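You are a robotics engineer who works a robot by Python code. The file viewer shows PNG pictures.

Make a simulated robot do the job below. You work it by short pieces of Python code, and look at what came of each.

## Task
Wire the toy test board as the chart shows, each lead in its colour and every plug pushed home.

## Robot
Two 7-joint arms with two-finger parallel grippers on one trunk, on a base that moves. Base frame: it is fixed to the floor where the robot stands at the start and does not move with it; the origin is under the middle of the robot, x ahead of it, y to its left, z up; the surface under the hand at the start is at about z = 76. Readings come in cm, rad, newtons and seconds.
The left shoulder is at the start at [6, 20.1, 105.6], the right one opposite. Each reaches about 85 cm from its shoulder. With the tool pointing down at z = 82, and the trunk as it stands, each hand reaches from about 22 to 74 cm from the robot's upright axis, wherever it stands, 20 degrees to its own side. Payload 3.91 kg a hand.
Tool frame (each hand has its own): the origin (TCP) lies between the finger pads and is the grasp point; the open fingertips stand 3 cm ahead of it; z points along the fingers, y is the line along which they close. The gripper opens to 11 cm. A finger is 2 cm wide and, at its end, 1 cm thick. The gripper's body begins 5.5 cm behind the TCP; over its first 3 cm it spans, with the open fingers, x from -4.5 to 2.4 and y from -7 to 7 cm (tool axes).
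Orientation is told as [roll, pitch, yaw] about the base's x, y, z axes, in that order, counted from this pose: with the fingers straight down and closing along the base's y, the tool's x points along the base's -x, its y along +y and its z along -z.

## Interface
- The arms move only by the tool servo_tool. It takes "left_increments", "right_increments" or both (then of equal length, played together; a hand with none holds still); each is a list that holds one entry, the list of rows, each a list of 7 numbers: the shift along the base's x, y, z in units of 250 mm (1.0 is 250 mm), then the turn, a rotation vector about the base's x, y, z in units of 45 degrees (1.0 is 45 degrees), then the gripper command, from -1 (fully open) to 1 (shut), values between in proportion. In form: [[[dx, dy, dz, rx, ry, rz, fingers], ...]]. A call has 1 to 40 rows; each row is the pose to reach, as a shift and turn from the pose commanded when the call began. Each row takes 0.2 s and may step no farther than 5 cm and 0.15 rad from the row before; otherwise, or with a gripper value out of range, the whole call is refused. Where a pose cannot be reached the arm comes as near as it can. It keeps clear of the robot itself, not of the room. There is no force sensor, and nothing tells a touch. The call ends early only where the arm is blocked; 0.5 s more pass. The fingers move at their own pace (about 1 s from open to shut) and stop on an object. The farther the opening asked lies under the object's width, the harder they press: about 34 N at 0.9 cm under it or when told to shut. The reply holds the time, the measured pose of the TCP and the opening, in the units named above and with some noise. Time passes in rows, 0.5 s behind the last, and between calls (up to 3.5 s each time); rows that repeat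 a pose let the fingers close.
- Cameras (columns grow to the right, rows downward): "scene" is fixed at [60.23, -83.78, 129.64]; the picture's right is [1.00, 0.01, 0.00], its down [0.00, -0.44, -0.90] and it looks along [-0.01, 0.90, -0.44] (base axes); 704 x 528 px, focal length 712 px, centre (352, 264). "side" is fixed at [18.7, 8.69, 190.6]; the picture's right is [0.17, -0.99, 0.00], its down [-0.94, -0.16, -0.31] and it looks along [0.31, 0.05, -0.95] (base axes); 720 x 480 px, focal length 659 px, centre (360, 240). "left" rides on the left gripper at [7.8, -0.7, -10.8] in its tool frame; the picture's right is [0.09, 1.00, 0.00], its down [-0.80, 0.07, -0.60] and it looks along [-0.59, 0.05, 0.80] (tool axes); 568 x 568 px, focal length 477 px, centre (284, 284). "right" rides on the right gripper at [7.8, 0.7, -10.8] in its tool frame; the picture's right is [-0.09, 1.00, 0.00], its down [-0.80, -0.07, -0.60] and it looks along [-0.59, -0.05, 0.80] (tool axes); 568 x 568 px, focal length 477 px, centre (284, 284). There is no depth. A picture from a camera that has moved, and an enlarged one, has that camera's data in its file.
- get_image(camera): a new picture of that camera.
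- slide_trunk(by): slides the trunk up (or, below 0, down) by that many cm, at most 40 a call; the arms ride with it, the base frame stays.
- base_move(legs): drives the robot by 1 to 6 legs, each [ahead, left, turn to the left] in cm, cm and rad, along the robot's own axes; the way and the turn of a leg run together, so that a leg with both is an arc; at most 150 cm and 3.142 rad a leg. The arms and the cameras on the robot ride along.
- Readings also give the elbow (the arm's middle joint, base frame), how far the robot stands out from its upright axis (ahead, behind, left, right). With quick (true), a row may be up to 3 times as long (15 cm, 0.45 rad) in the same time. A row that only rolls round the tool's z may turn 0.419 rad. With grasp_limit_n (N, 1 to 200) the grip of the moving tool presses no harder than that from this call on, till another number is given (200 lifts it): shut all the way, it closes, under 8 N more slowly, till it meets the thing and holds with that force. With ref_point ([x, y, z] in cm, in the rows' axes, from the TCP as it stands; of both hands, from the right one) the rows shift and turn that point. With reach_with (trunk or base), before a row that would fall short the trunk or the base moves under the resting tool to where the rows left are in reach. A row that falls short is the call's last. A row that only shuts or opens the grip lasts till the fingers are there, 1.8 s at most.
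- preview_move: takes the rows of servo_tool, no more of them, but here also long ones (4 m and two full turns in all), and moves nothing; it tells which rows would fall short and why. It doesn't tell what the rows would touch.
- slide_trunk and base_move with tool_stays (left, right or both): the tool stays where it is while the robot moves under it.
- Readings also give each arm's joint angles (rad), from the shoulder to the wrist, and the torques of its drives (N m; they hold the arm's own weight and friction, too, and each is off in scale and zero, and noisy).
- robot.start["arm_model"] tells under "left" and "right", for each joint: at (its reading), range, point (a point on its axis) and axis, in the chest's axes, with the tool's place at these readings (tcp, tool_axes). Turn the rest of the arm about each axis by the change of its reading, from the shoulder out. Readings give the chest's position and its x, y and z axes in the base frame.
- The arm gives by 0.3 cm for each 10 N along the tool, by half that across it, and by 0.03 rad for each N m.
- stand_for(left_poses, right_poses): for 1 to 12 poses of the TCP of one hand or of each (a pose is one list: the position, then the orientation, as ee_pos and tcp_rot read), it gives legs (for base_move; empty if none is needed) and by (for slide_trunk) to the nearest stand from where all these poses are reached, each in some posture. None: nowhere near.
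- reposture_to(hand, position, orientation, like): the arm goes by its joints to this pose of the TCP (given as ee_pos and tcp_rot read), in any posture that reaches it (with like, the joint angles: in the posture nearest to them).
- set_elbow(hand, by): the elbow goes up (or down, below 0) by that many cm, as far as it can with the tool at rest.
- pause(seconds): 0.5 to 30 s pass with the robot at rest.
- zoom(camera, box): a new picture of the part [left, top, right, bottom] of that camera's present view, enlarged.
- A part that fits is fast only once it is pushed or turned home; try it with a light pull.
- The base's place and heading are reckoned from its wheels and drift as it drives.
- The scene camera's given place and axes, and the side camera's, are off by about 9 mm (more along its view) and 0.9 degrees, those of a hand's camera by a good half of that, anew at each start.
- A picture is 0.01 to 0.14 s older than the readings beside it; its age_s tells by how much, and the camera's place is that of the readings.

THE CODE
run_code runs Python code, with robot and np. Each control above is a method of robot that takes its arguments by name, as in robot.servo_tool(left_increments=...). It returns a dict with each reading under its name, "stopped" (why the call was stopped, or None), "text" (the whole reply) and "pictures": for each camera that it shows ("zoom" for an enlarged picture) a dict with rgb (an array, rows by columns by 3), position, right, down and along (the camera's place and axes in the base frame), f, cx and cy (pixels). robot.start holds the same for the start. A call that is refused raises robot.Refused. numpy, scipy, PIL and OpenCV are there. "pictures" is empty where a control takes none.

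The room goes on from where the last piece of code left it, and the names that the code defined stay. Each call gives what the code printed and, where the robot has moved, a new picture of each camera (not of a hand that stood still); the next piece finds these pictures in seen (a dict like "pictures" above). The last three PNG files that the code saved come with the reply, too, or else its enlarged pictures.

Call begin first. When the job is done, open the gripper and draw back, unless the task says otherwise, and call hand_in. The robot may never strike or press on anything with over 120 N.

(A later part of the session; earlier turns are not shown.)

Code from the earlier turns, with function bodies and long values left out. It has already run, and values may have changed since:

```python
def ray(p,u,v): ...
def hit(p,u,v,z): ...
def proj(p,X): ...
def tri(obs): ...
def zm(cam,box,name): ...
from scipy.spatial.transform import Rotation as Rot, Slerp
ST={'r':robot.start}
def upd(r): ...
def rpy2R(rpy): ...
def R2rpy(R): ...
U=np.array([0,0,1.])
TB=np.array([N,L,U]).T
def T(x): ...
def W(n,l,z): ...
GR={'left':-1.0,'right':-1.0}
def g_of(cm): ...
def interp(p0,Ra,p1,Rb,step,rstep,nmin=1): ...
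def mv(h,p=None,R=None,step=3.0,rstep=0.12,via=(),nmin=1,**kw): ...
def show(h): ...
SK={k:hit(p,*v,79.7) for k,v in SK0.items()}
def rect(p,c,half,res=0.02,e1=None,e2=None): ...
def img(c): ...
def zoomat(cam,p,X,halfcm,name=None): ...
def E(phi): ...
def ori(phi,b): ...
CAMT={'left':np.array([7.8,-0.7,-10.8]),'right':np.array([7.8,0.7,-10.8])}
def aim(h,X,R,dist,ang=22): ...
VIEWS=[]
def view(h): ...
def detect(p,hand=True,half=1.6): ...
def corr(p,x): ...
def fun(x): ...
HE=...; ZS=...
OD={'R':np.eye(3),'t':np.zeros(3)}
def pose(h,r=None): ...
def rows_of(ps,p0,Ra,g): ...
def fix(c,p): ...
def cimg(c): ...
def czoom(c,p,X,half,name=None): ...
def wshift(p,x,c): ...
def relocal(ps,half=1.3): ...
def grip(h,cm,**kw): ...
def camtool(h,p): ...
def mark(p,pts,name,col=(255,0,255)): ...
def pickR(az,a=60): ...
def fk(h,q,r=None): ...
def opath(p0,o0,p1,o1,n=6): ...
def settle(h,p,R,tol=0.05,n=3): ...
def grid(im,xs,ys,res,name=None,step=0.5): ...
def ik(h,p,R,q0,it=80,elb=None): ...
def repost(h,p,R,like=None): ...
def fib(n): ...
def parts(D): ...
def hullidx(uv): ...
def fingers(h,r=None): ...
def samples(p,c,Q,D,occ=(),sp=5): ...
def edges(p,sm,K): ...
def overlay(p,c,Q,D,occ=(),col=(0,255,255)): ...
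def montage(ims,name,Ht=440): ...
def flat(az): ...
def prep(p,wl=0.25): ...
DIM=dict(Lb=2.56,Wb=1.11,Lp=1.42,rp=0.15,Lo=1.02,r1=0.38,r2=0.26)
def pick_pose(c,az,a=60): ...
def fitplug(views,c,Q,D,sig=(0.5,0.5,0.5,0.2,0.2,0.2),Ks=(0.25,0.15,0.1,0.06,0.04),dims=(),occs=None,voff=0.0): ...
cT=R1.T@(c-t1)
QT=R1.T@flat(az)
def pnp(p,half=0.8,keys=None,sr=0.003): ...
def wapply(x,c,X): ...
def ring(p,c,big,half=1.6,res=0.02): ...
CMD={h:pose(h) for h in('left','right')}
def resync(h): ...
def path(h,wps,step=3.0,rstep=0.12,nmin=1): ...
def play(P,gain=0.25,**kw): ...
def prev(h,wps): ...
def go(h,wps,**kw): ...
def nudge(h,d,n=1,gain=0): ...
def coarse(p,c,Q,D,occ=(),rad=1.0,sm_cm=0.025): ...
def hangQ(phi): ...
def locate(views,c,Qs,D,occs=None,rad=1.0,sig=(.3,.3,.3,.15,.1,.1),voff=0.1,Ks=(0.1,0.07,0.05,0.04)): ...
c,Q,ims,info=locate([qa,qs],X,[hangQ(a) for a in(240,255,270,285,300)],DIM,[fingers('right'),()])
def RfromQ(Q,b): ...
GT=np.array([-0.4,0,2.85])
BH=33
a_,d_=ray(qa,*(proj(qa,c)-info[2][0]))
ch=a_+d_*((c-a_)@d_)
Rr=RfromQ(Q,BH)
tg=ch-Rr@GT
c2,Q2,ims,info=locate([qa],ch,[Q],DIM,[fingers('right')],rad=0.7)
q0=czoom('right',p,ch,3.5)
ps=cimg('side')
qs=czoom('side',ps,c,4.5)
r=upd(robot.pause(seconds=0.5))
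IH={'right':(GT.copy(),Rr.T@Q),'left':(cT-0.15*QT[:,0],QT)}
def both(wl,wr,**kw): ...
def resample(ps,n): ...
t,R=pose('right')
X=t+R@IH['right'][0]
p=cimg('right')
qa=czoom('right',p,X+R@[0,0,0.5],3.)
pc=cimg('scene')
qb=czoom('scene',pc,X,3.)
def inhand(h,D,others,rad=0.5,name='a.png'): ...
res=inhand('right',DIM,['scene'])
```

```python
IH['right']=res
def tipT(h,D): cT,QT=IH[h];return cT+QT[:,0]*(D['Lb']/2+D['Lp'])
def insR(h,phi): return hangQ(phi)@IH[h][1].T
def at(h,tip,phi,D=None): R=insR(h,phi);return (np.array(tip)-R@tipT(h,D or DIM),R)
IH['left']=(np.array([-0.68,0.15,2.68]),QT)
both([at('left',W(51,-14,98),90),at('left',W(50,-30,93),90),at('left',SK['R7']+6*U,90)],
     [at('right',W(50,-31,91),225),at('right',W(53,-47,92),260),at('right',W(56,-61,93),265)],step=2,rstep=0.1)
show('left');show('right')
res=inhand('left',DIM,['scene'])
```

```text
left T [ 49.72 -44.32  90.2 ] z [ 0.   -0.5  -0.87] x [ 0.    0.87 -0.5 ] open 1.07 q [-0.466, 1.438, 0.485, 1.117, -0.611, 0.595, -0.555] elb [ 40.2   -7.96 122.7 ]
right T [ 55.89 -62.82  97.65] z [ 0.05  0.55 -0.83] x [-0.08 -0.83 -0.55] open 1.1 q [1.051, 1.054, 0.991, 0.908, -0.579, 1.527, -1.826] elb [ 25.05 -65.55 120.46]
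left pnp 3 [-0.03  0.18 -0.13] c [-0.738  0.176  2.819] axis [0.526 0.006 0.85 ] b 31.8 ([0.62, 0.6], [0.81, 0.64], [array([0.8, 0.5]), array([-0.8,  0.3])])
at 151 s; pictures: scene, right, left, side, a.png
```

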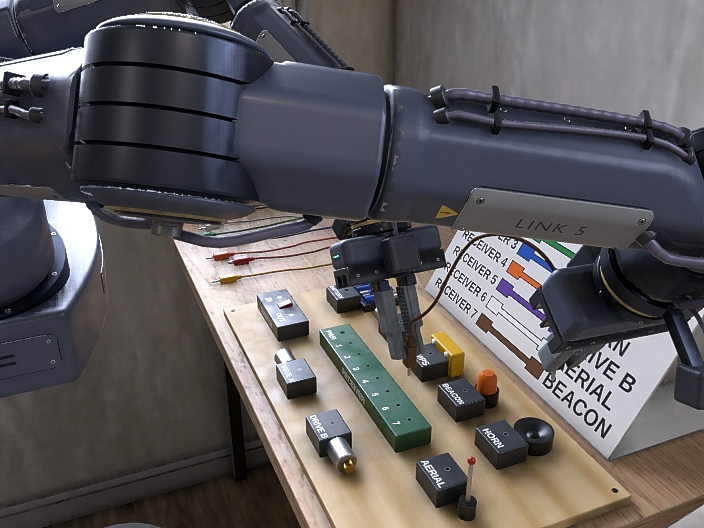

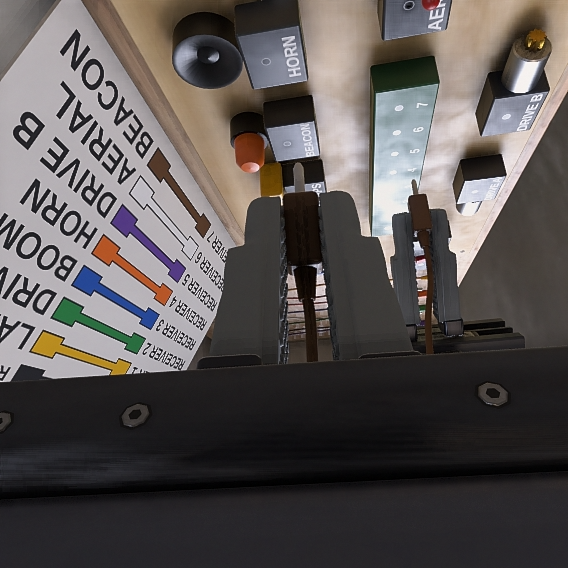

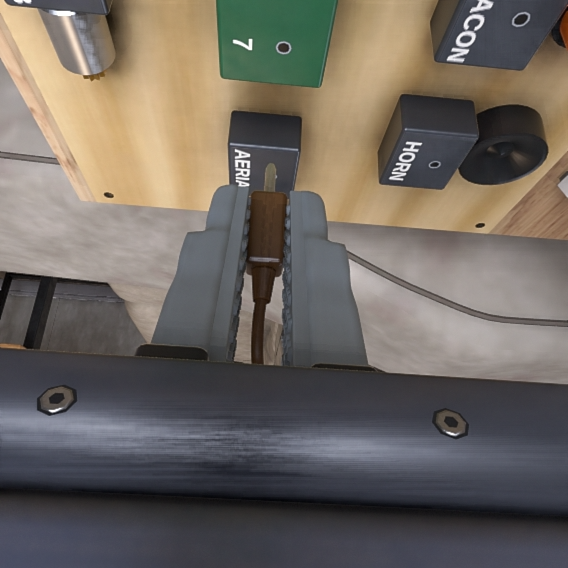

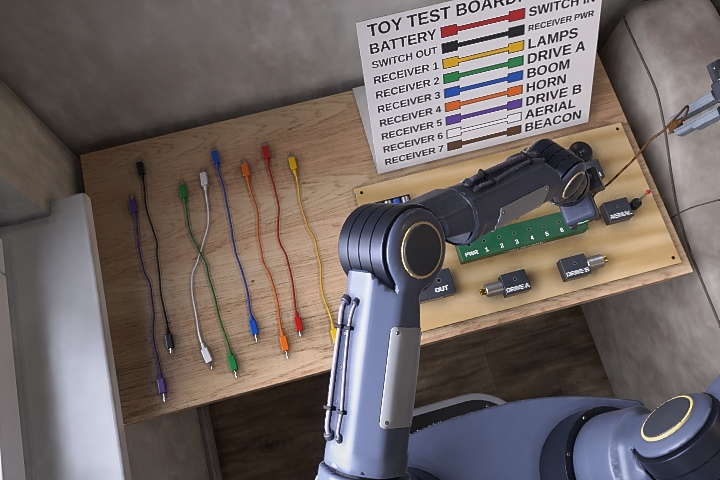

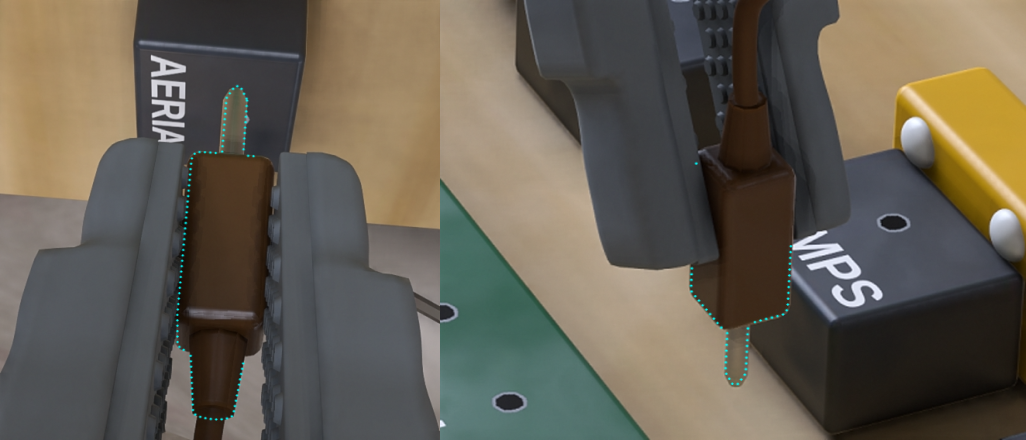

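```python
IH['left']=res
def tipseen(h,D,key):
    t,R=pose(h);p=cimg(h);x,c0,o=pnp(p,0.9);a=t+R@tipT(h,D);b=wapply(x,c0,a)
    if key in o:
        e=hit(wshift(p,x,c0),*o[key],ZS)-SK[key];b=b-e
    return b,a,o
def cmdtip(h,D): return CMD[h][0]+CMD[h][1]@tipT(h,D)
def lineup(h,key,phi,D,hs=(1.6,1.0,0.7,0.9,0.6)):
    Es=[];Rs=[];bias=np.zeros(3)
    for z in hs:
        mv(h,*at(h,SK[key]+z*U-bias,phi,D),step=1.0,gain=0);b,a,o=tipseen(h,D,key)
        if len(o)>=2 and key in o: Es.append(b-cmdtip(h,D));bias=np.mean(Es,0)
        Rs.append(a-cmdtip(h,D));print(z,T(b-SK[key]),list(o))
    print('bias',T(bias),'sd',T(np.std(Es,0)) if Es else None,'read',T(np.mean(Rs,0)))
    return bias,np.mean(Rs,0),len(Es)
def look(h,key,name='a.png',extra=(),half=2.2):
    p=cimg(h);ims=[czoom(h,p,SK[key]+0.6*U,half)['rgb']]
    for cam in('scene',)+tuple(extra): pc=cimg(cam);ims.append(czoom(cam,pc,SK[key]+0.8*U,half)['rgb'])
    montage(ims,name,400)
def lag(h,rb): return T(pose(h)[0]-CMD[h][0]-rb)
bias,rb,n=lineup('left','R7',90,DIM)
look('left','R7','a.png')
if n>=3:
    mv('left',*at('left',SK['R7']-0.3*U-bias,90,DIM),step=0.1,gain=0);print('lag',lag('left',rb));look('left','R7','b.png')
```

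```text
1.6 [0.1  0.15 1.44] ['R6', 'R7', 'BEACON']
1.0 [-0.12  0.06  1.01] ['R6', 'R7', 'BEACON']
0.7 [-0.11 -0.15  0.76] ['R6', 'R7', 'BEACON', 'HORN']
0.9 [ 0.13 -0.14  0.82] ['R6', 'R7', 'BEACON', 'HORN']
0.6 [-0.06  0.11  0.67] ['R6', 'R7', 'BEACON', 'HORN']
bias [ 0.02  0.12 -0.14] sd [0.11 0.03 0.05] read [0.01 0.01 0.01]
lag [ 0.09 -0.09  0.13]
at 158 s; pictures: scene, left, side, a.png, b.png
```

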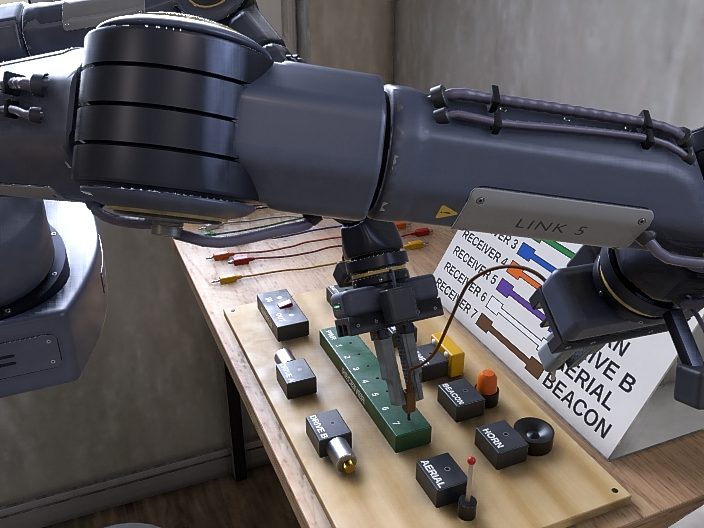

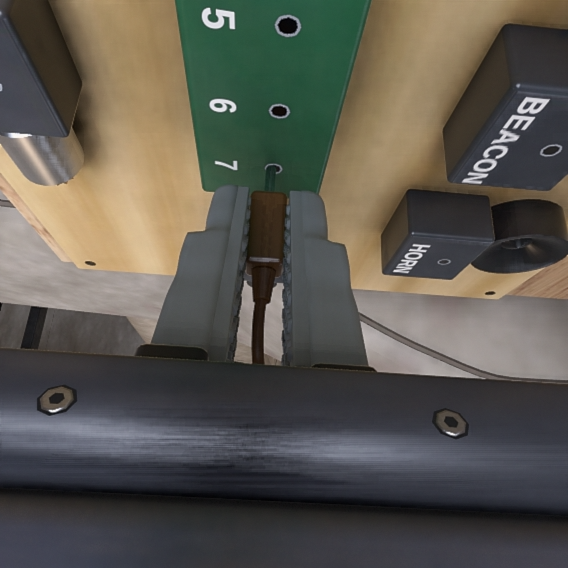

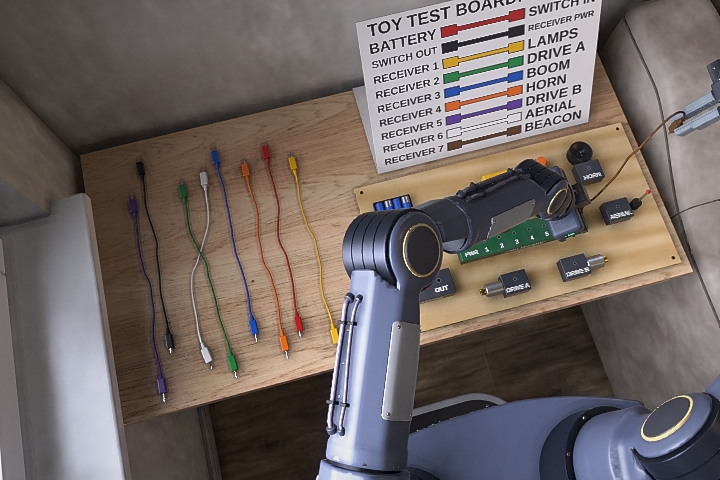

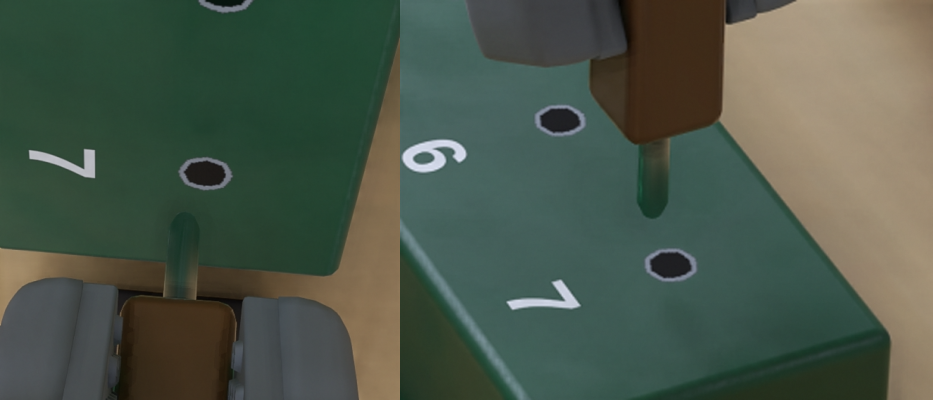

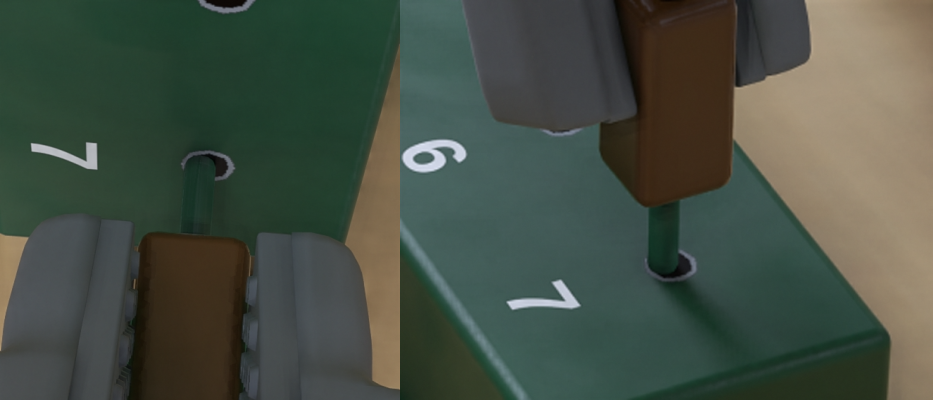

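```python
bias=bias-W(0.06,0,0)
def push(h,key,phi,D,depth,step=0.15):
    mv(h,*at(h,SK[key]-depth*U-bias,phi,D),step=step,gain=0);b,a,o=tipseen(h,D,key)
    print('depth',depth,'lag',lag(h,rb),'seen',T(b-SK[key]),len(o),'tq',ST['r'][h+'_joint torques'],ST['r'][h+'_opening'])
for d in(0.7,1.1,1.5):
    push('left','R7',90,DIM,d)
    if lag('left',rb)[2]>0.45: break
look('left','R7','a.png')
```

```text
depth 0.7 lag [ 0.02 -0.09  0.24] seen [ 0.06 -0.09 -0.29] 4 tq [-7.27, -12.93, 3.2, -1.94, 0.13, 0.34, 0.01] 1.07
depth 1.1 lag [-0.06 -0.14  0.23] seen [ 0.06 -0.17 -0.82] 5 tq [-8.98, -12.32, 3.06, -0.79, 0.26, 0.78, 0.09] 1.07
depth 1.5 lag [ 0.05 -0.05  0.57] seen [ 0.26 -0.19 -0.88] 3 tq [-7.35, -10.53, 2.5, -0.83, 0.19, 0.87, 0.01] 1.07
at 160 s; pictures: scene, left, side, a.png
```

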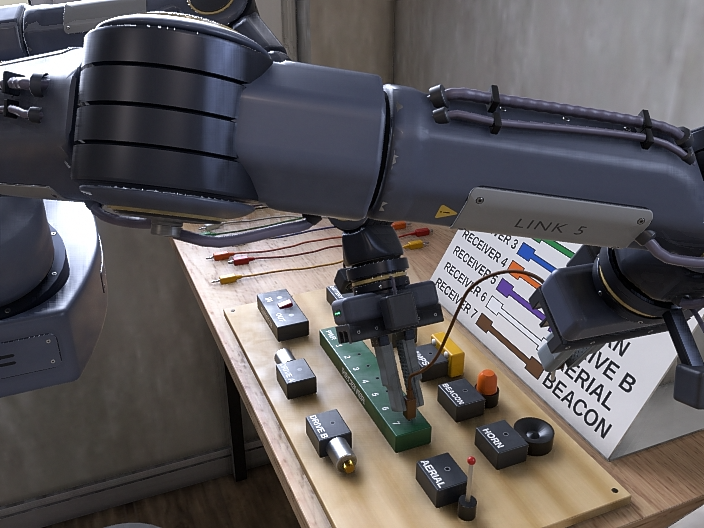

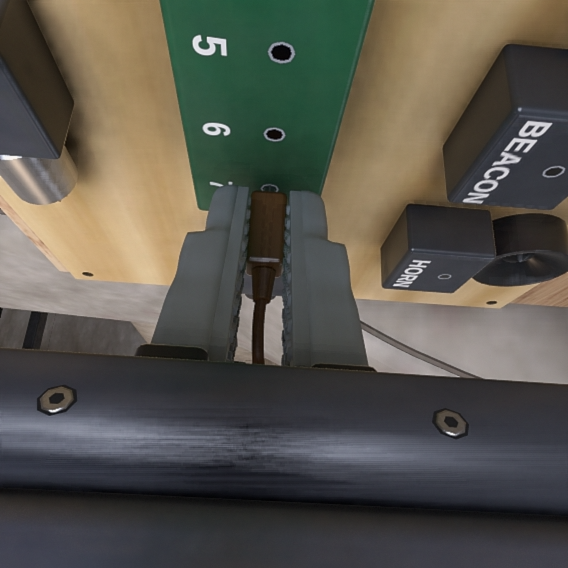

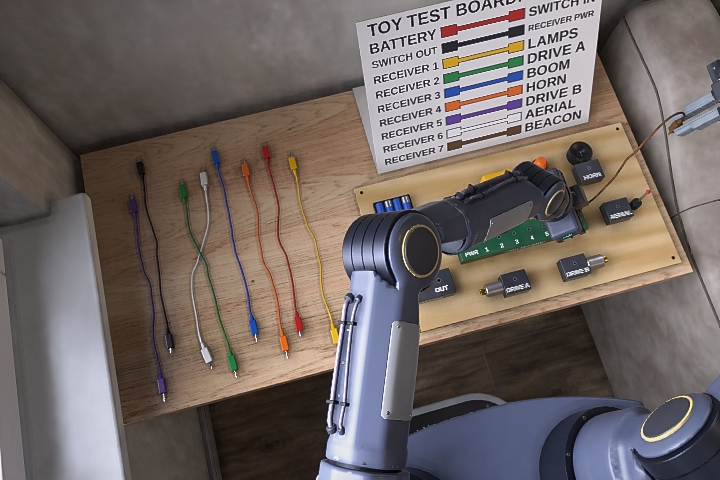

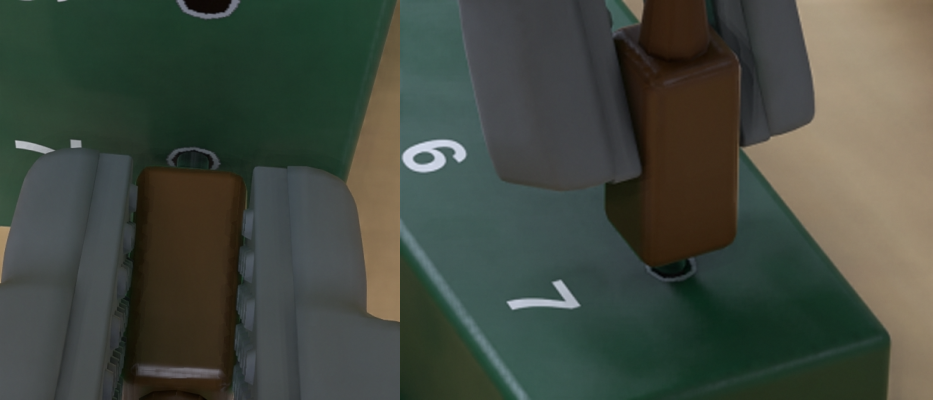

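```python
for d in(1.75,2.0,2.2):
    push('left','R7',90,DIM,d)
    if lag('left',rb)[2]>0.85: break
look('left','R7','a.png')
```

```text
depth 1.75 lag [ 0.01 -0.05  0.38] seen [ 0.   -0.14 -1.27] 4 tq [-7.85, -11.65, 2.63, -1.8, 0.06, 0.15, 0.02] 1.07
depth 2.0 lag [-0.   -0.05  0.59] seen [ 0.04 -0.07 -1.17] 3 tq [-6.2, -9.25, 1.28, -1.44, -0.13, 0.48, 0.0] 1.07
depth 2.2 lag [ 0.   -0.04  0.79] seen [ 0.05 -0.06 -1.16] 3 tq [-5.43, -7.91, 0.04, -1.19, -0.4, 0.54, -0.01] 1.07
at 162 s; pictures: scene, left, side, a.png
```

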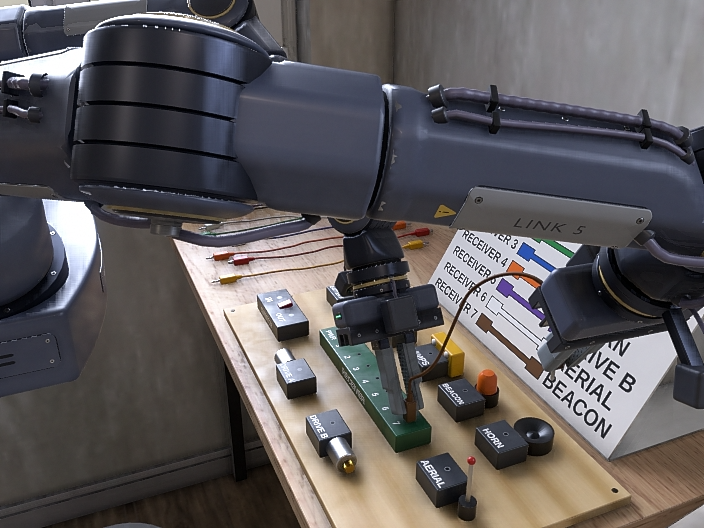

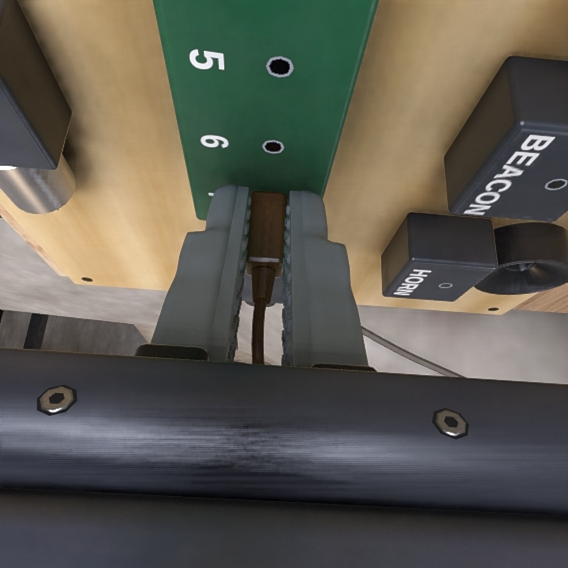

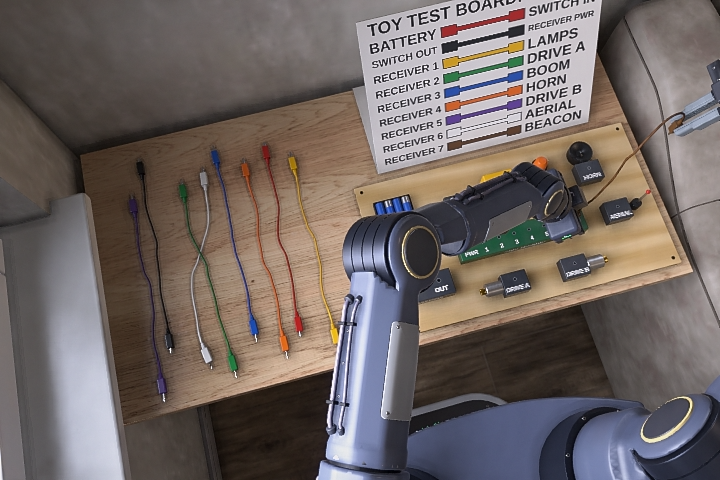

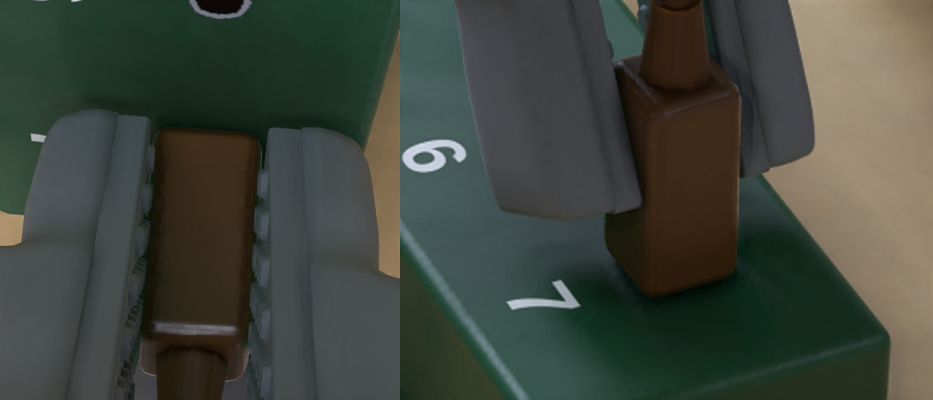

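```python
def release(h,key,phi,D,op=2.3):
    mv(h,*at(h,SK[key]-(D['Lp']+0.1)*U-bias,phi,D),step=0.3,gain=0)
    grip(h,op);p,R=CMD[h];mv(h,p+7*U+6*E(phi),R,via=[(p+1.5*U+1.3*E(phi),R)],step=1.2)
def seated(key,phi,D,cams=('scene',),name='a.png'):
    c=SK[key]+D['Lb']/2*U;vs=[]
    for cam in cams:
        p=cimg(cam);v=czoom(cam,p,c,2.8)
        if cam in('left','right'):
            x,c0,o=pnp(p,0.9)
            if len(o)>=2: v=wshift(v,x,c0)
        vs.append(v)
    DD=dict(D,Lp=0.001,rp=0.1001);ims=[]
    for v in vs:
        c2,Q2,_,_,ql=fitplug([v],c,hangQ(phi),DD,sig=(.3,.01,.01,.2,.02,.02),Ks=(0.15,0.1,0.06,0.04));print(key,'height above seat %.2f'%(c2[2]-c[2]),ql)
        ims.append(overlay(v,c,Q2,DD))
    if name: montage(ims,name,400)
    return ims
release('left','R7',90,DIM)
seated('R7',90,DIM,('scene','left'));
```

```text
R7 height above seat 0.01 [0.85]
R7 height above seat -0.03 [0.74]
at 166 s; pictures: scene, left, side, a.png
```

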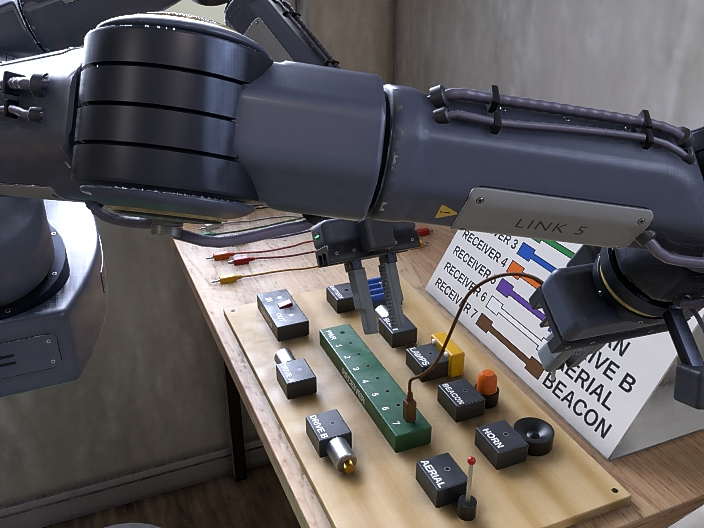

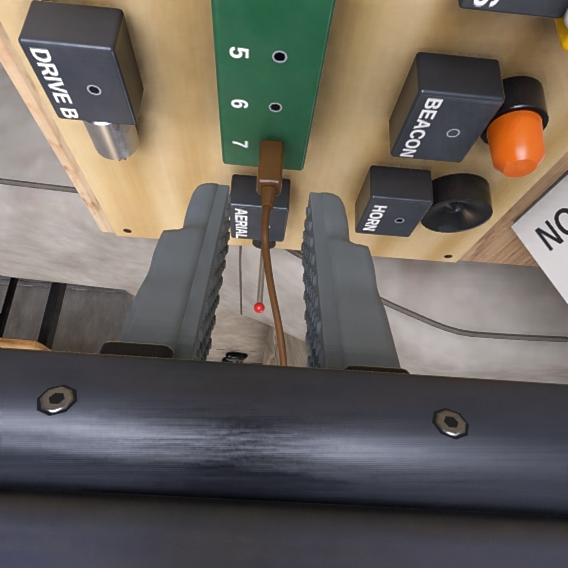

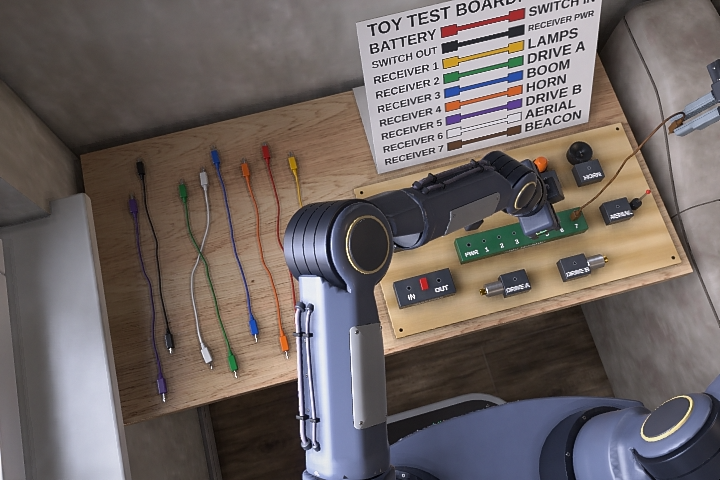

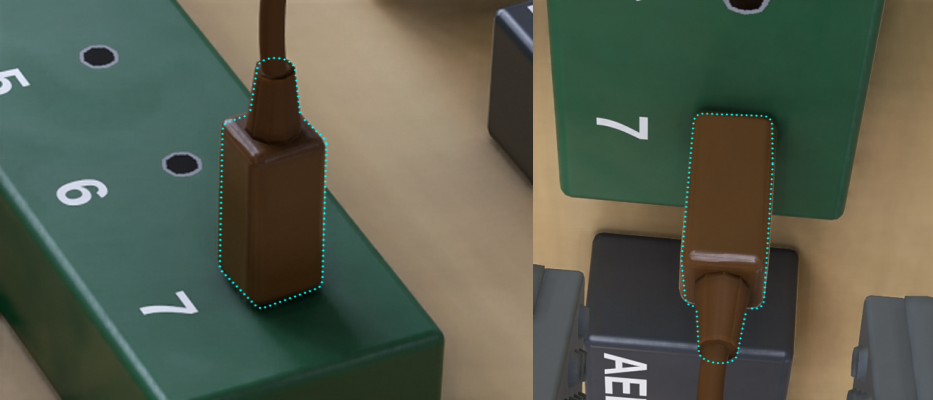

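```python
mv('left',CMD['left'][0]+W(0,12,2))
go('right',[at('right',SK['BEACON']+W(0,-5,7),270),at('right',SK['BEACON']+3*U,270)],step=1.5)
bias,rb,n=lineup('right','BEACON',270,DIM)
look('right','BEACON','a.png',extra=('left',))
```

```text
1.6 [-0.01  0.11  1.56] ['OUT', 'PWR', 'R1', 'R3', 'R4', 'R5', 'R6', 'BEACON']
1.0 [ 0.01 -0.14  0.94] ['R1', 'R2', 'R3', 'R4', 'R5', 'R6', 'BEACON']
0.7 [-0.04  0.01  0.67] ['OUT', 'PWR', 'R1', 'R3', 'R4', 'R5', 'R6', 'BEACON']
0.9 [ 0.23 -0.13  0.94] ['OUT', 'PWR', 'R1', 'R3', 'R4', 'R5', 'R6', 'BEACON']
0.6 [ 0.08 -0.    0.62] ['PWR', 'R1', 'R4', 'R5', 'R6', 'BEACON']
bias [ 0.06  0.01 -0.06] sd [ 0.11 -0.01  0.03] read [ 0.   -0.03  0.02]
at 175 s; pictures: scene, right, left, side, a.png
```

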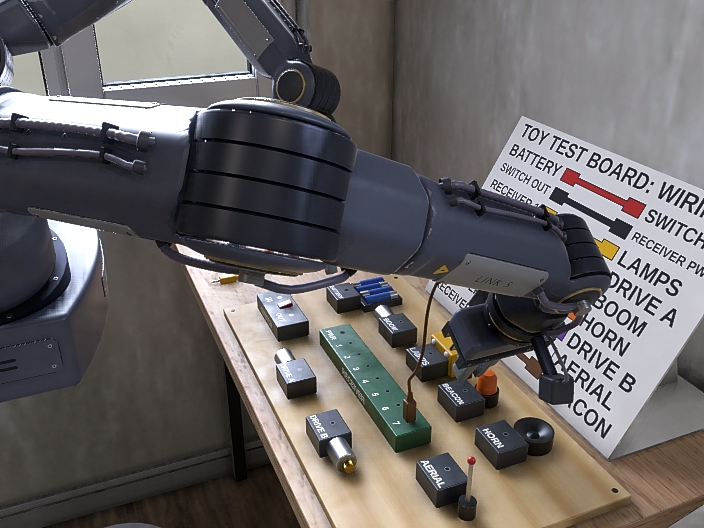

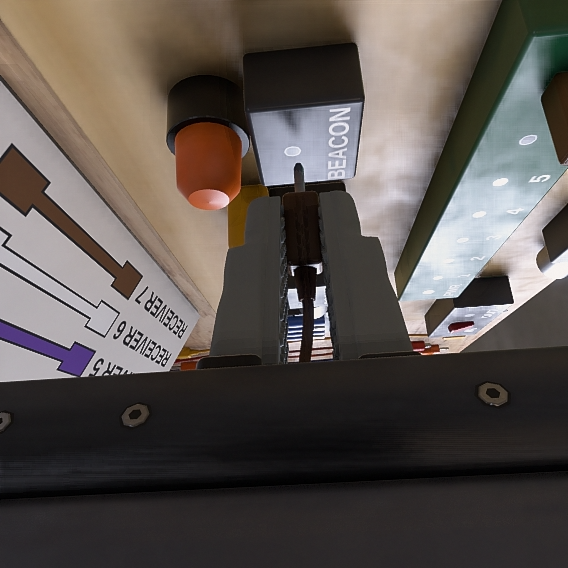

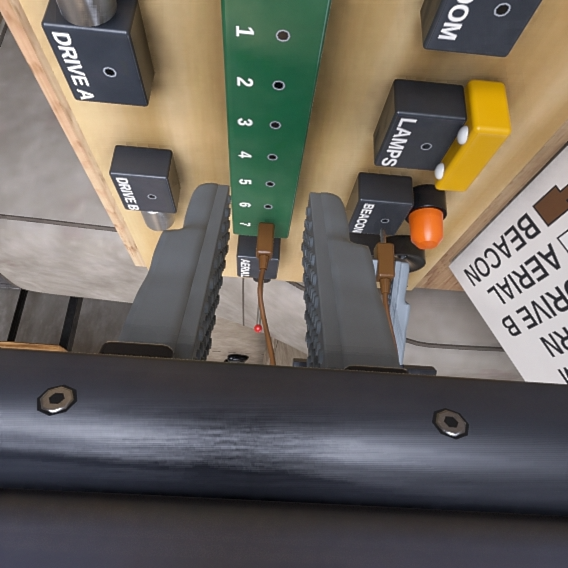

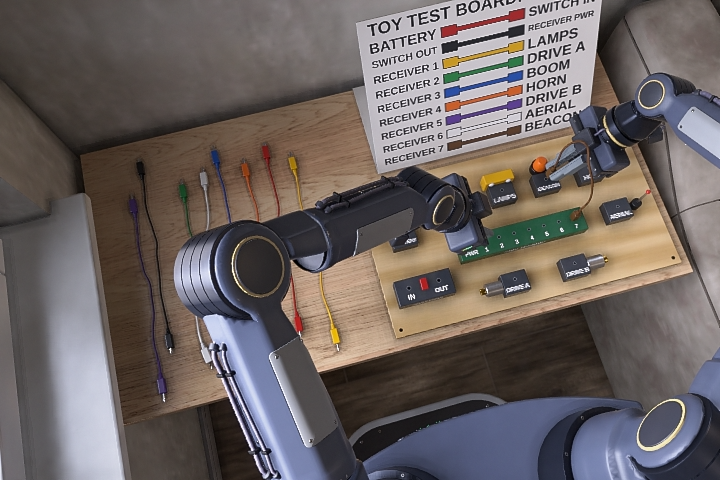

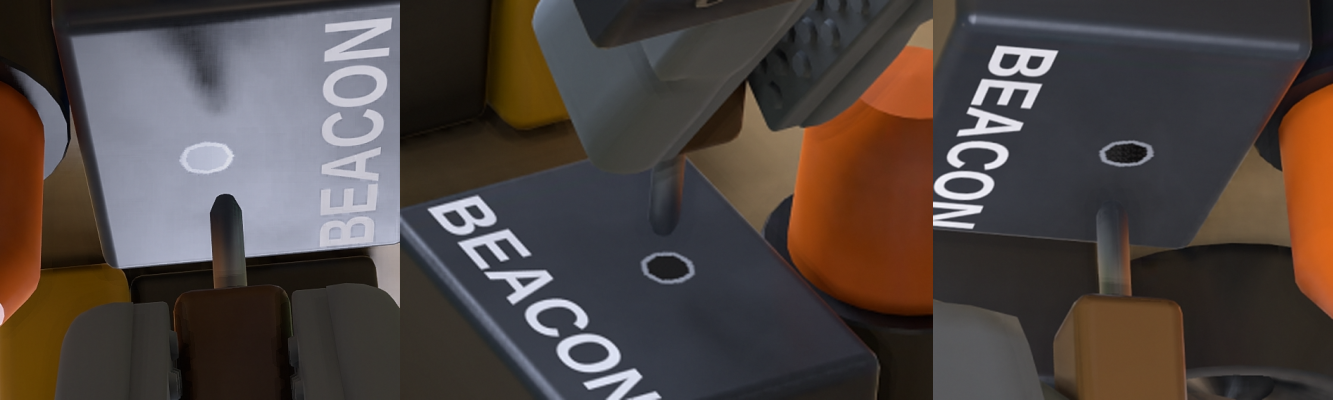

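```python
for h in('left','right'):
    print(h,'stored views',np.array([camt for camt in [v[2][1].T@(v[1]['position']-v[2][0]) for v in VIEWS if v[0]==h]]).round(2).tolist())
    p=img(h);t,R=pose(h);print('now',R.T@(OD['R']@p['position']+OD['t']-t),R.T@OD['R']@p['along'])
    r=upd(robot.pause(seconds=0.5));p=img(h);t,R=pose(h);print('after pause',R.T@(OD['R']@p['position']+OD['t']-t),R.T@OD['R']@p['along'])
p=cimg('right');t,R=pose('right');print(proj(p,t+R@tipT('right',DIM)),tipseen('right',DIM,'BEACON')[0]@TB-T(SK['BEACON']))
q=czoom('right',p,SK['BEACON']+0.6*U,2.2);montage([overlay(q,t+R@IH['right'][0],R@IH['right'][1],DIM)],'a.png')
```

```text
left stored views [[7.92, -0.72, -10.8], [7.77, -0.66, -10.71], [7.9, -0.63, -10.66], [7.69, -0.66, -11.02], [7.88, -0.69, -10.68], [7.79, -0.75, -10.78], [7.94, -0.68, -10.8]]
now [  7.98243272  -0.72455126 -10.76987898] [-0.59248908  0.05249314  0.80385136]
after pause [  7.98243272  -0.72455126 -10.76987898] [-0.59248908  0.05249314  0.80385136]
right stored views [[7.62, 0.54, -10.61], [7.69, 0.76, -10.66], [7.69, 0.81, -10.77], [7.57, 0.65, -10.61], [7.73, 0.45, -10.61], [7.76, 0.48, -10.64], [7.67, 0.65, -10.75], [7.75, 0.8, -10.68], [7.8, 0.82, -10.59], [7.6, 0.89, -10.73]]
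now [  7.82951608   0.7735958  -10.85792003] [-0.59426432 -0.05434571  0.80232294]
after pause [  7.83498795   0.7735121  -10.84955035] [-0.5942096  -0.05434655  0.80240664]
[291.50547547 166.5326373 ] [0.08829178 0.00424109 0.63239029]
at 176 s; pictures: scene, side, a.png
```

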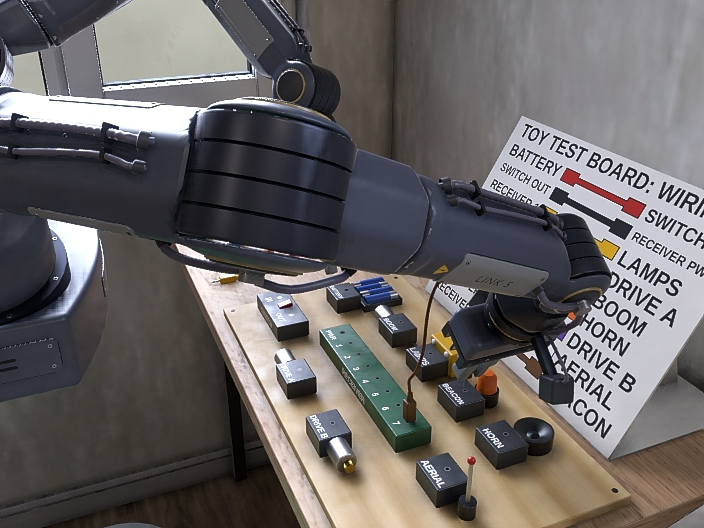

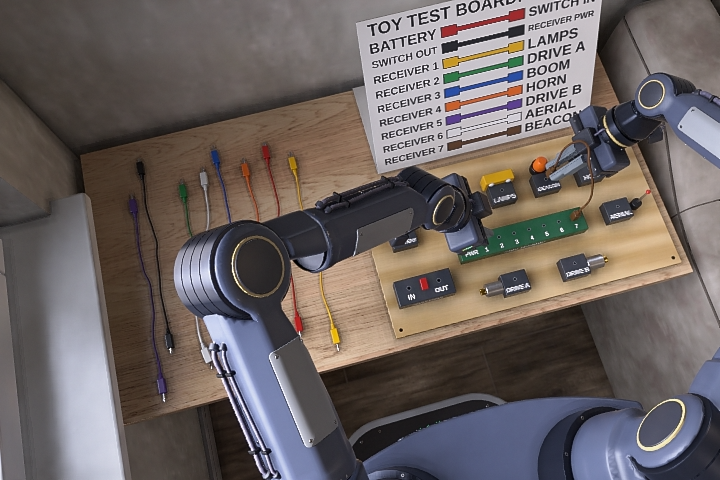

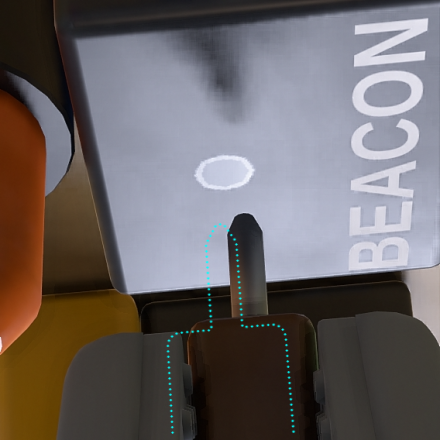

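```python
CT={}
for h in('left','right'):
    Ps=[];Cs=[]
    for hh,p,(t,R) in VIEWS:
        if hh==h:
            q=corr(p,HE[h]);C=np.array([q['right'],q['down'],q['along']]).T;Cs.append(R.T@C);Ps.append(R.T@(q['position']-p['position']))
    CT[h]=(CAMT[h]+np.mean(Ps,0),Rot.from_matrix(Cs).mean().as_matrix());print(h,CT[h][0],np.std([Rot.from_matrix(C@CT[h][1].T).as_rotvec() for C in Cs],0))
def toolof(h,p):
    C=np.array([p['right'],p['down'],p['along']]).T;R=C@CT[h][1].T;return p['position']-R@CT[h][0],R
def fix(c,p):
    q=corr(p,HE[c])
    if c in('left','right'):
        t,R=pose(c);C=R@CT[c][1];q['position']=t+R@CT[c][0];q['right'],q['down'],q['along']=C.T
    return q
p=cimg('right');t,R=pose('right');q=czoom('right',p,SK['BEACON']+0.6*U,2.2)
c,Q,ims,info=locate([q],t+R@IH['right'][0],[R@IH['right'][1]],DIM,[fingers('right')],rad=0.4,sig=(.05,.05,.02,.005,.01,.01));print(R.T@(c-t),info)
IH['right']=(R.T@(c-t),IH['right'][1])
first=None;cum=np.zeros(3)
for d in [(0,0,0)]+[(0.03,0,0)]*4+[(0,0,0.04)]*4+[(0,-0.06,0)]*2+[(0,0,0.3),(0,0,-0.3)]*4:
    nudge('right',W(*d),2);b,a,o=tipseen('right',DIM,'BEACON');print(d,'read-cmd',T(a-cmdtip('right',DIM)),'seen-cmd',T(b-cmdtip('right',DIM)),len(o))
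```

```text
left [  7.19338733   0.02037737 -10.32225963] [0.00115102 0.0017986  0.00121434]
right [  7.76069519   0.15424533 -10.86650789] [0.00078316 0.00139078 0.0015019 ]
[-0.32316401  0.02187209  2.75262592] ([0.59], [0.65], 0)
(0, 0, 0) read-cmd [ 0.04 -0.06  0.04] seen-cmd [ 0.09 -0.02  0.03] 8
(0.03, 0, 0) read-cmd [ 0.12 -0.12 -0.02] seen-cmd [ 0.16 -0.12 -0.1 ] 8
(0.03, 0, 0) read-cmd [ 0.03 -0.17  0.02] seen-cmd [ 0.17 -0.05  0.01] 9
(0.03, 0, 0) read-cmd [-0.   -0.17  0.02] seen-cmd [ 0.14 -0.06  0.01] 9
(0.03, 0, 0) read-cmd [ 0.03 -0.02  0.11] seen-cmd [ 0.15 -0.02 -0.  ] 9
(0, 0, 0.04) read-cmd [ 0.03 -0.02  0.06] seen-cmd [ 0.15 -0.01 -0.05] 6
(0, 0, 0.04) read-cmd [ 0.03 -0.02  0.03] seen-cmd [ 0.15 -0.01 -0.09] 9
(0, 0, 0.04) read-cmd [-0.02 -0.1   0.  ] seen-cmd [ 0.15 -0.06 -0.04] 8
(0, 0, 0.04) read-cmd [0.04 0.09 0.05] seen-cmd [ 0.19 -0.01 -0.  ] 8
(0, -0.06, 0) read-cmd [ 0.18 -0.11  0.08] seen-cmd [ 0.21 -0.05 -0.  ] 9
(0, -0.06, 0) read-cmd [-0.01  0.01  0.  ] seen-cmd [ 0.11  0.02 -0.02] 8
(0, 0, 0.3) read-cmd [-0.06 -0.11  0.  ] seen-cmd [ 0.13 -0.05 -0.11] 8
(0, 0, -0.3) read-cmd [-0.11 -0.11 -0.04] seen-cmd [ 0.07  0.03 -0.13] 8
(0, 0, 0.3) read-cmd [-0.04 -0.12 -0.05] seen-cmd [ 0.12 -0.02 -0.07] 8
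(0, 0, -0.3) read-cmd [-0.1  -0.14 -0.05] seen-cmd [ 0.09  0.   -0.07] 8
(0, 0, 0.3) read-cmd [ 0.08 -0.07  0.02] seen-cmd [ 0.13 -0.   -0.04] 6
(0, 0, -0.3) read-cmd [ 0.07 -0.06  0.03] seen-cmd [ 0.13 -0.08 -0.02] 8
(0, 0, 0.3) read-cmd [-0.04 -0.09 -0.12] seen-cmd [ 0.08 -0.07 -0.1 ] 8
(0, 0, -0.3) read-cmd [-0.1  -0.24  0.06] seen-cmd [ 0.12 -0.08 -0.02] 7
at 189 s; pictures: scene, side, 404_zoom.png
```

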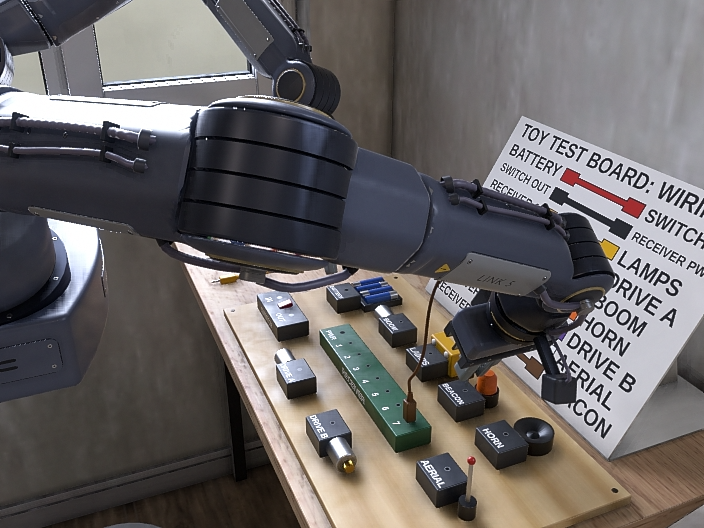

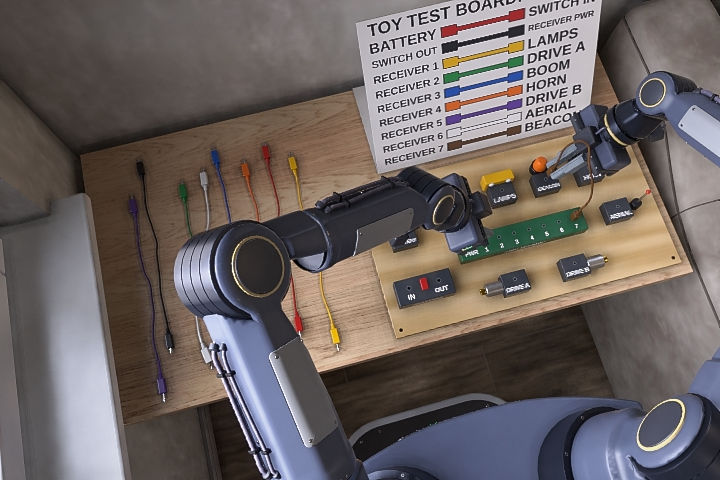

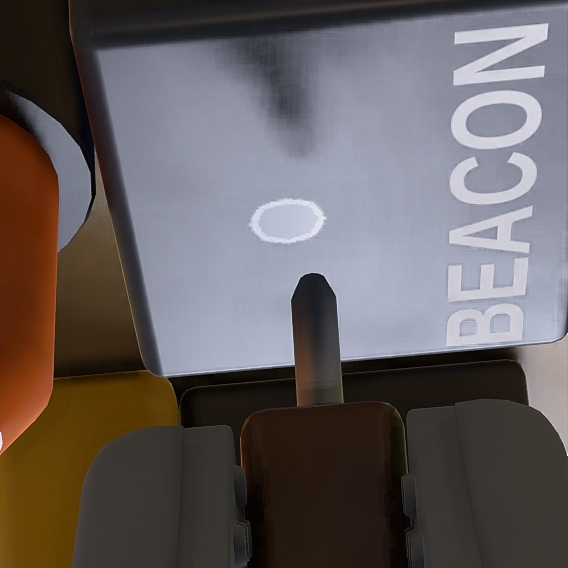

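```python
def fix(c,p):
    q=corr(p,HE[c])
    if c in('left','right'):
        t,R=best(c);C=R@CT[c][1];q['position']=t+R@CT[c][0];q['right'],q['down'],q['along']=C.T
    return q
def best(h):
    t,R=pose(h)
    return (CMD[h][0]+0.2*(t-CMD[h][0]) if np.linalg.norm(t-CMD[h][0])<0.3 else t),R
def fingers(h,r=None):
    t,R=best(h);o=ST['r'][h+'_opening']/2;out=[]
    for s in(-1,1):
        out.append(np.array([t+R@[x,s*y,z] for x in(-1.08,1.08) for y in(o-0.03,o+0.9) for z in(3.05,-5.5)]))
        out.append(np.array([t+R@[x,s*y,z] for x in(-1.15,1.15) for y in(o-0.03,o+1.5) for z in(0.3,-5.5)]))
    return out
def inhand(h,D,others,rad=0.5,name='a.png'):
    t,R=best(h);cT,QT=IH[h];p=cimg(h);x,c0,o=pnp(p,0.9)
    if len(o)<2: x=np.zeros(6)
    t=wapply(x,c0,t);R=Rot.from_rotvec(x[3:]).as_matrix()@R;X=t+R@cT
    occ=[wapply(x,c0,f) for f in fingers(h)]
    vs=[wshift(czoom(h,p,X+R@[0,0,0.5],3.),x,c0)];occs=[occ]
    for cam in others:
        pc=cimg(cam);v=czoom(cam,pc,X,3.2);oc=occ
        if cam in('left','right'):
            x2,c2,o2=pnp(pc,0.9);print(cam,len(o2),T(x2[:3]));oc=occ+fingers(cam)
            if len(o2)>=2: v=wshift(v,x2,c2)
        vs.append(v);occs.append(oc)
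    Q=R@QT;Qs=[Q@Rot.from_rotvec([0,a,0]).as_matrix() for a in(-.08,-.04,0,.04,.08)]
    c,Q,ims,info=locate(vs,X,Qs,D,occs,rad=rad,sig=(.2,.2,.2,.005,.04,.01));montage(ims,name,400)
    cT,QT=R.T@(c-t),R.T@Q;print(h,'pnp',len(o),T(x[:3]),'c',cT.round(3),'axis',QT[:,0].round(3),'b',np.degrees(np.arctan2(QT[0,0],QT[2,0])).round(1),'tip',(cT+QT[:,0]*(D['Lb']/2+D['Lp'])).round(2),info)
    return cT,QT
def tipseen(h,D,key):
    t,R=best(h);p=cimg(h);x,c0,o=pnp(p,0.9);b=wapply(x,c0,t+R@tipT(h,D))
    if key in o: b=b-(hit(wshift(p,x,c0),*o[key],ZS)-SK[key])
    t,R=pose(h);return b,t+R@tipT(h,D),o
play.__defaults__=(0.1,)
print(tipT('right',DIM));res=inhand('right',DIM,['left'],name='b.png')
if np.abs(res[0]-IH['right'][0]).max()<0.25: IH['right']=res
bias,rb,n=lineup('right','BEACON',270,DIM,hs=(1.0,0.7,0.9,0.6))
mv('right',*at('right',SK['BEACON']-0.3*U-bias,270,DIM),step=0.1,gain=0);print('lag',lag('right',rb));look('right','BEACON','a.png',extra=('left',))
```

```text
[1.16459585 0.01287323 5.00573258]
left 10 [ 0.1   0.17 -0.16]
right pnp 8 [ 0.07 -0.05 -0.08] c [-3.150e-01  2.000e-03  2.728e+00] axis [0.55  0.002 0.835] b 33.4 tip [1.17 0.01 4.98] ([0.53, 0.58], [0.75, 0.68], [array([-0.6,  0.2]), array([-0.6, -0.2])])
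1.0 [ 0.13 -0.09  1.  ] ['OUT', 'PWR', 'R1', 'R2', 'R3', 'R4', 'R5', 'R6', 'BEACON']
0.7 [0.06 0.02 0.65] ['PWR', 'R1', 'R3', 'R4', 'R5', 'R6', 'BEACON']
0.9 [-0.04 -0.01  0.97] ['OUT', 'PWR', 'R1', 'R3', 'R4', 'R5', 'R6', 'BEACON']
0.6 [0.   0.05 0.63] ['OUT', 'PWR', 'R3', 'R4', 'R5', 'R6', 'BEACON']
bias [ 0.14 -0.07  0.01] sd [0.03 0.02 0.04] read [-0.04 -0.1   0.09]
lag [ 0.13 -0.06  0.17]
at 193 s; pictures: scene, right, side, b.png, a.png
```

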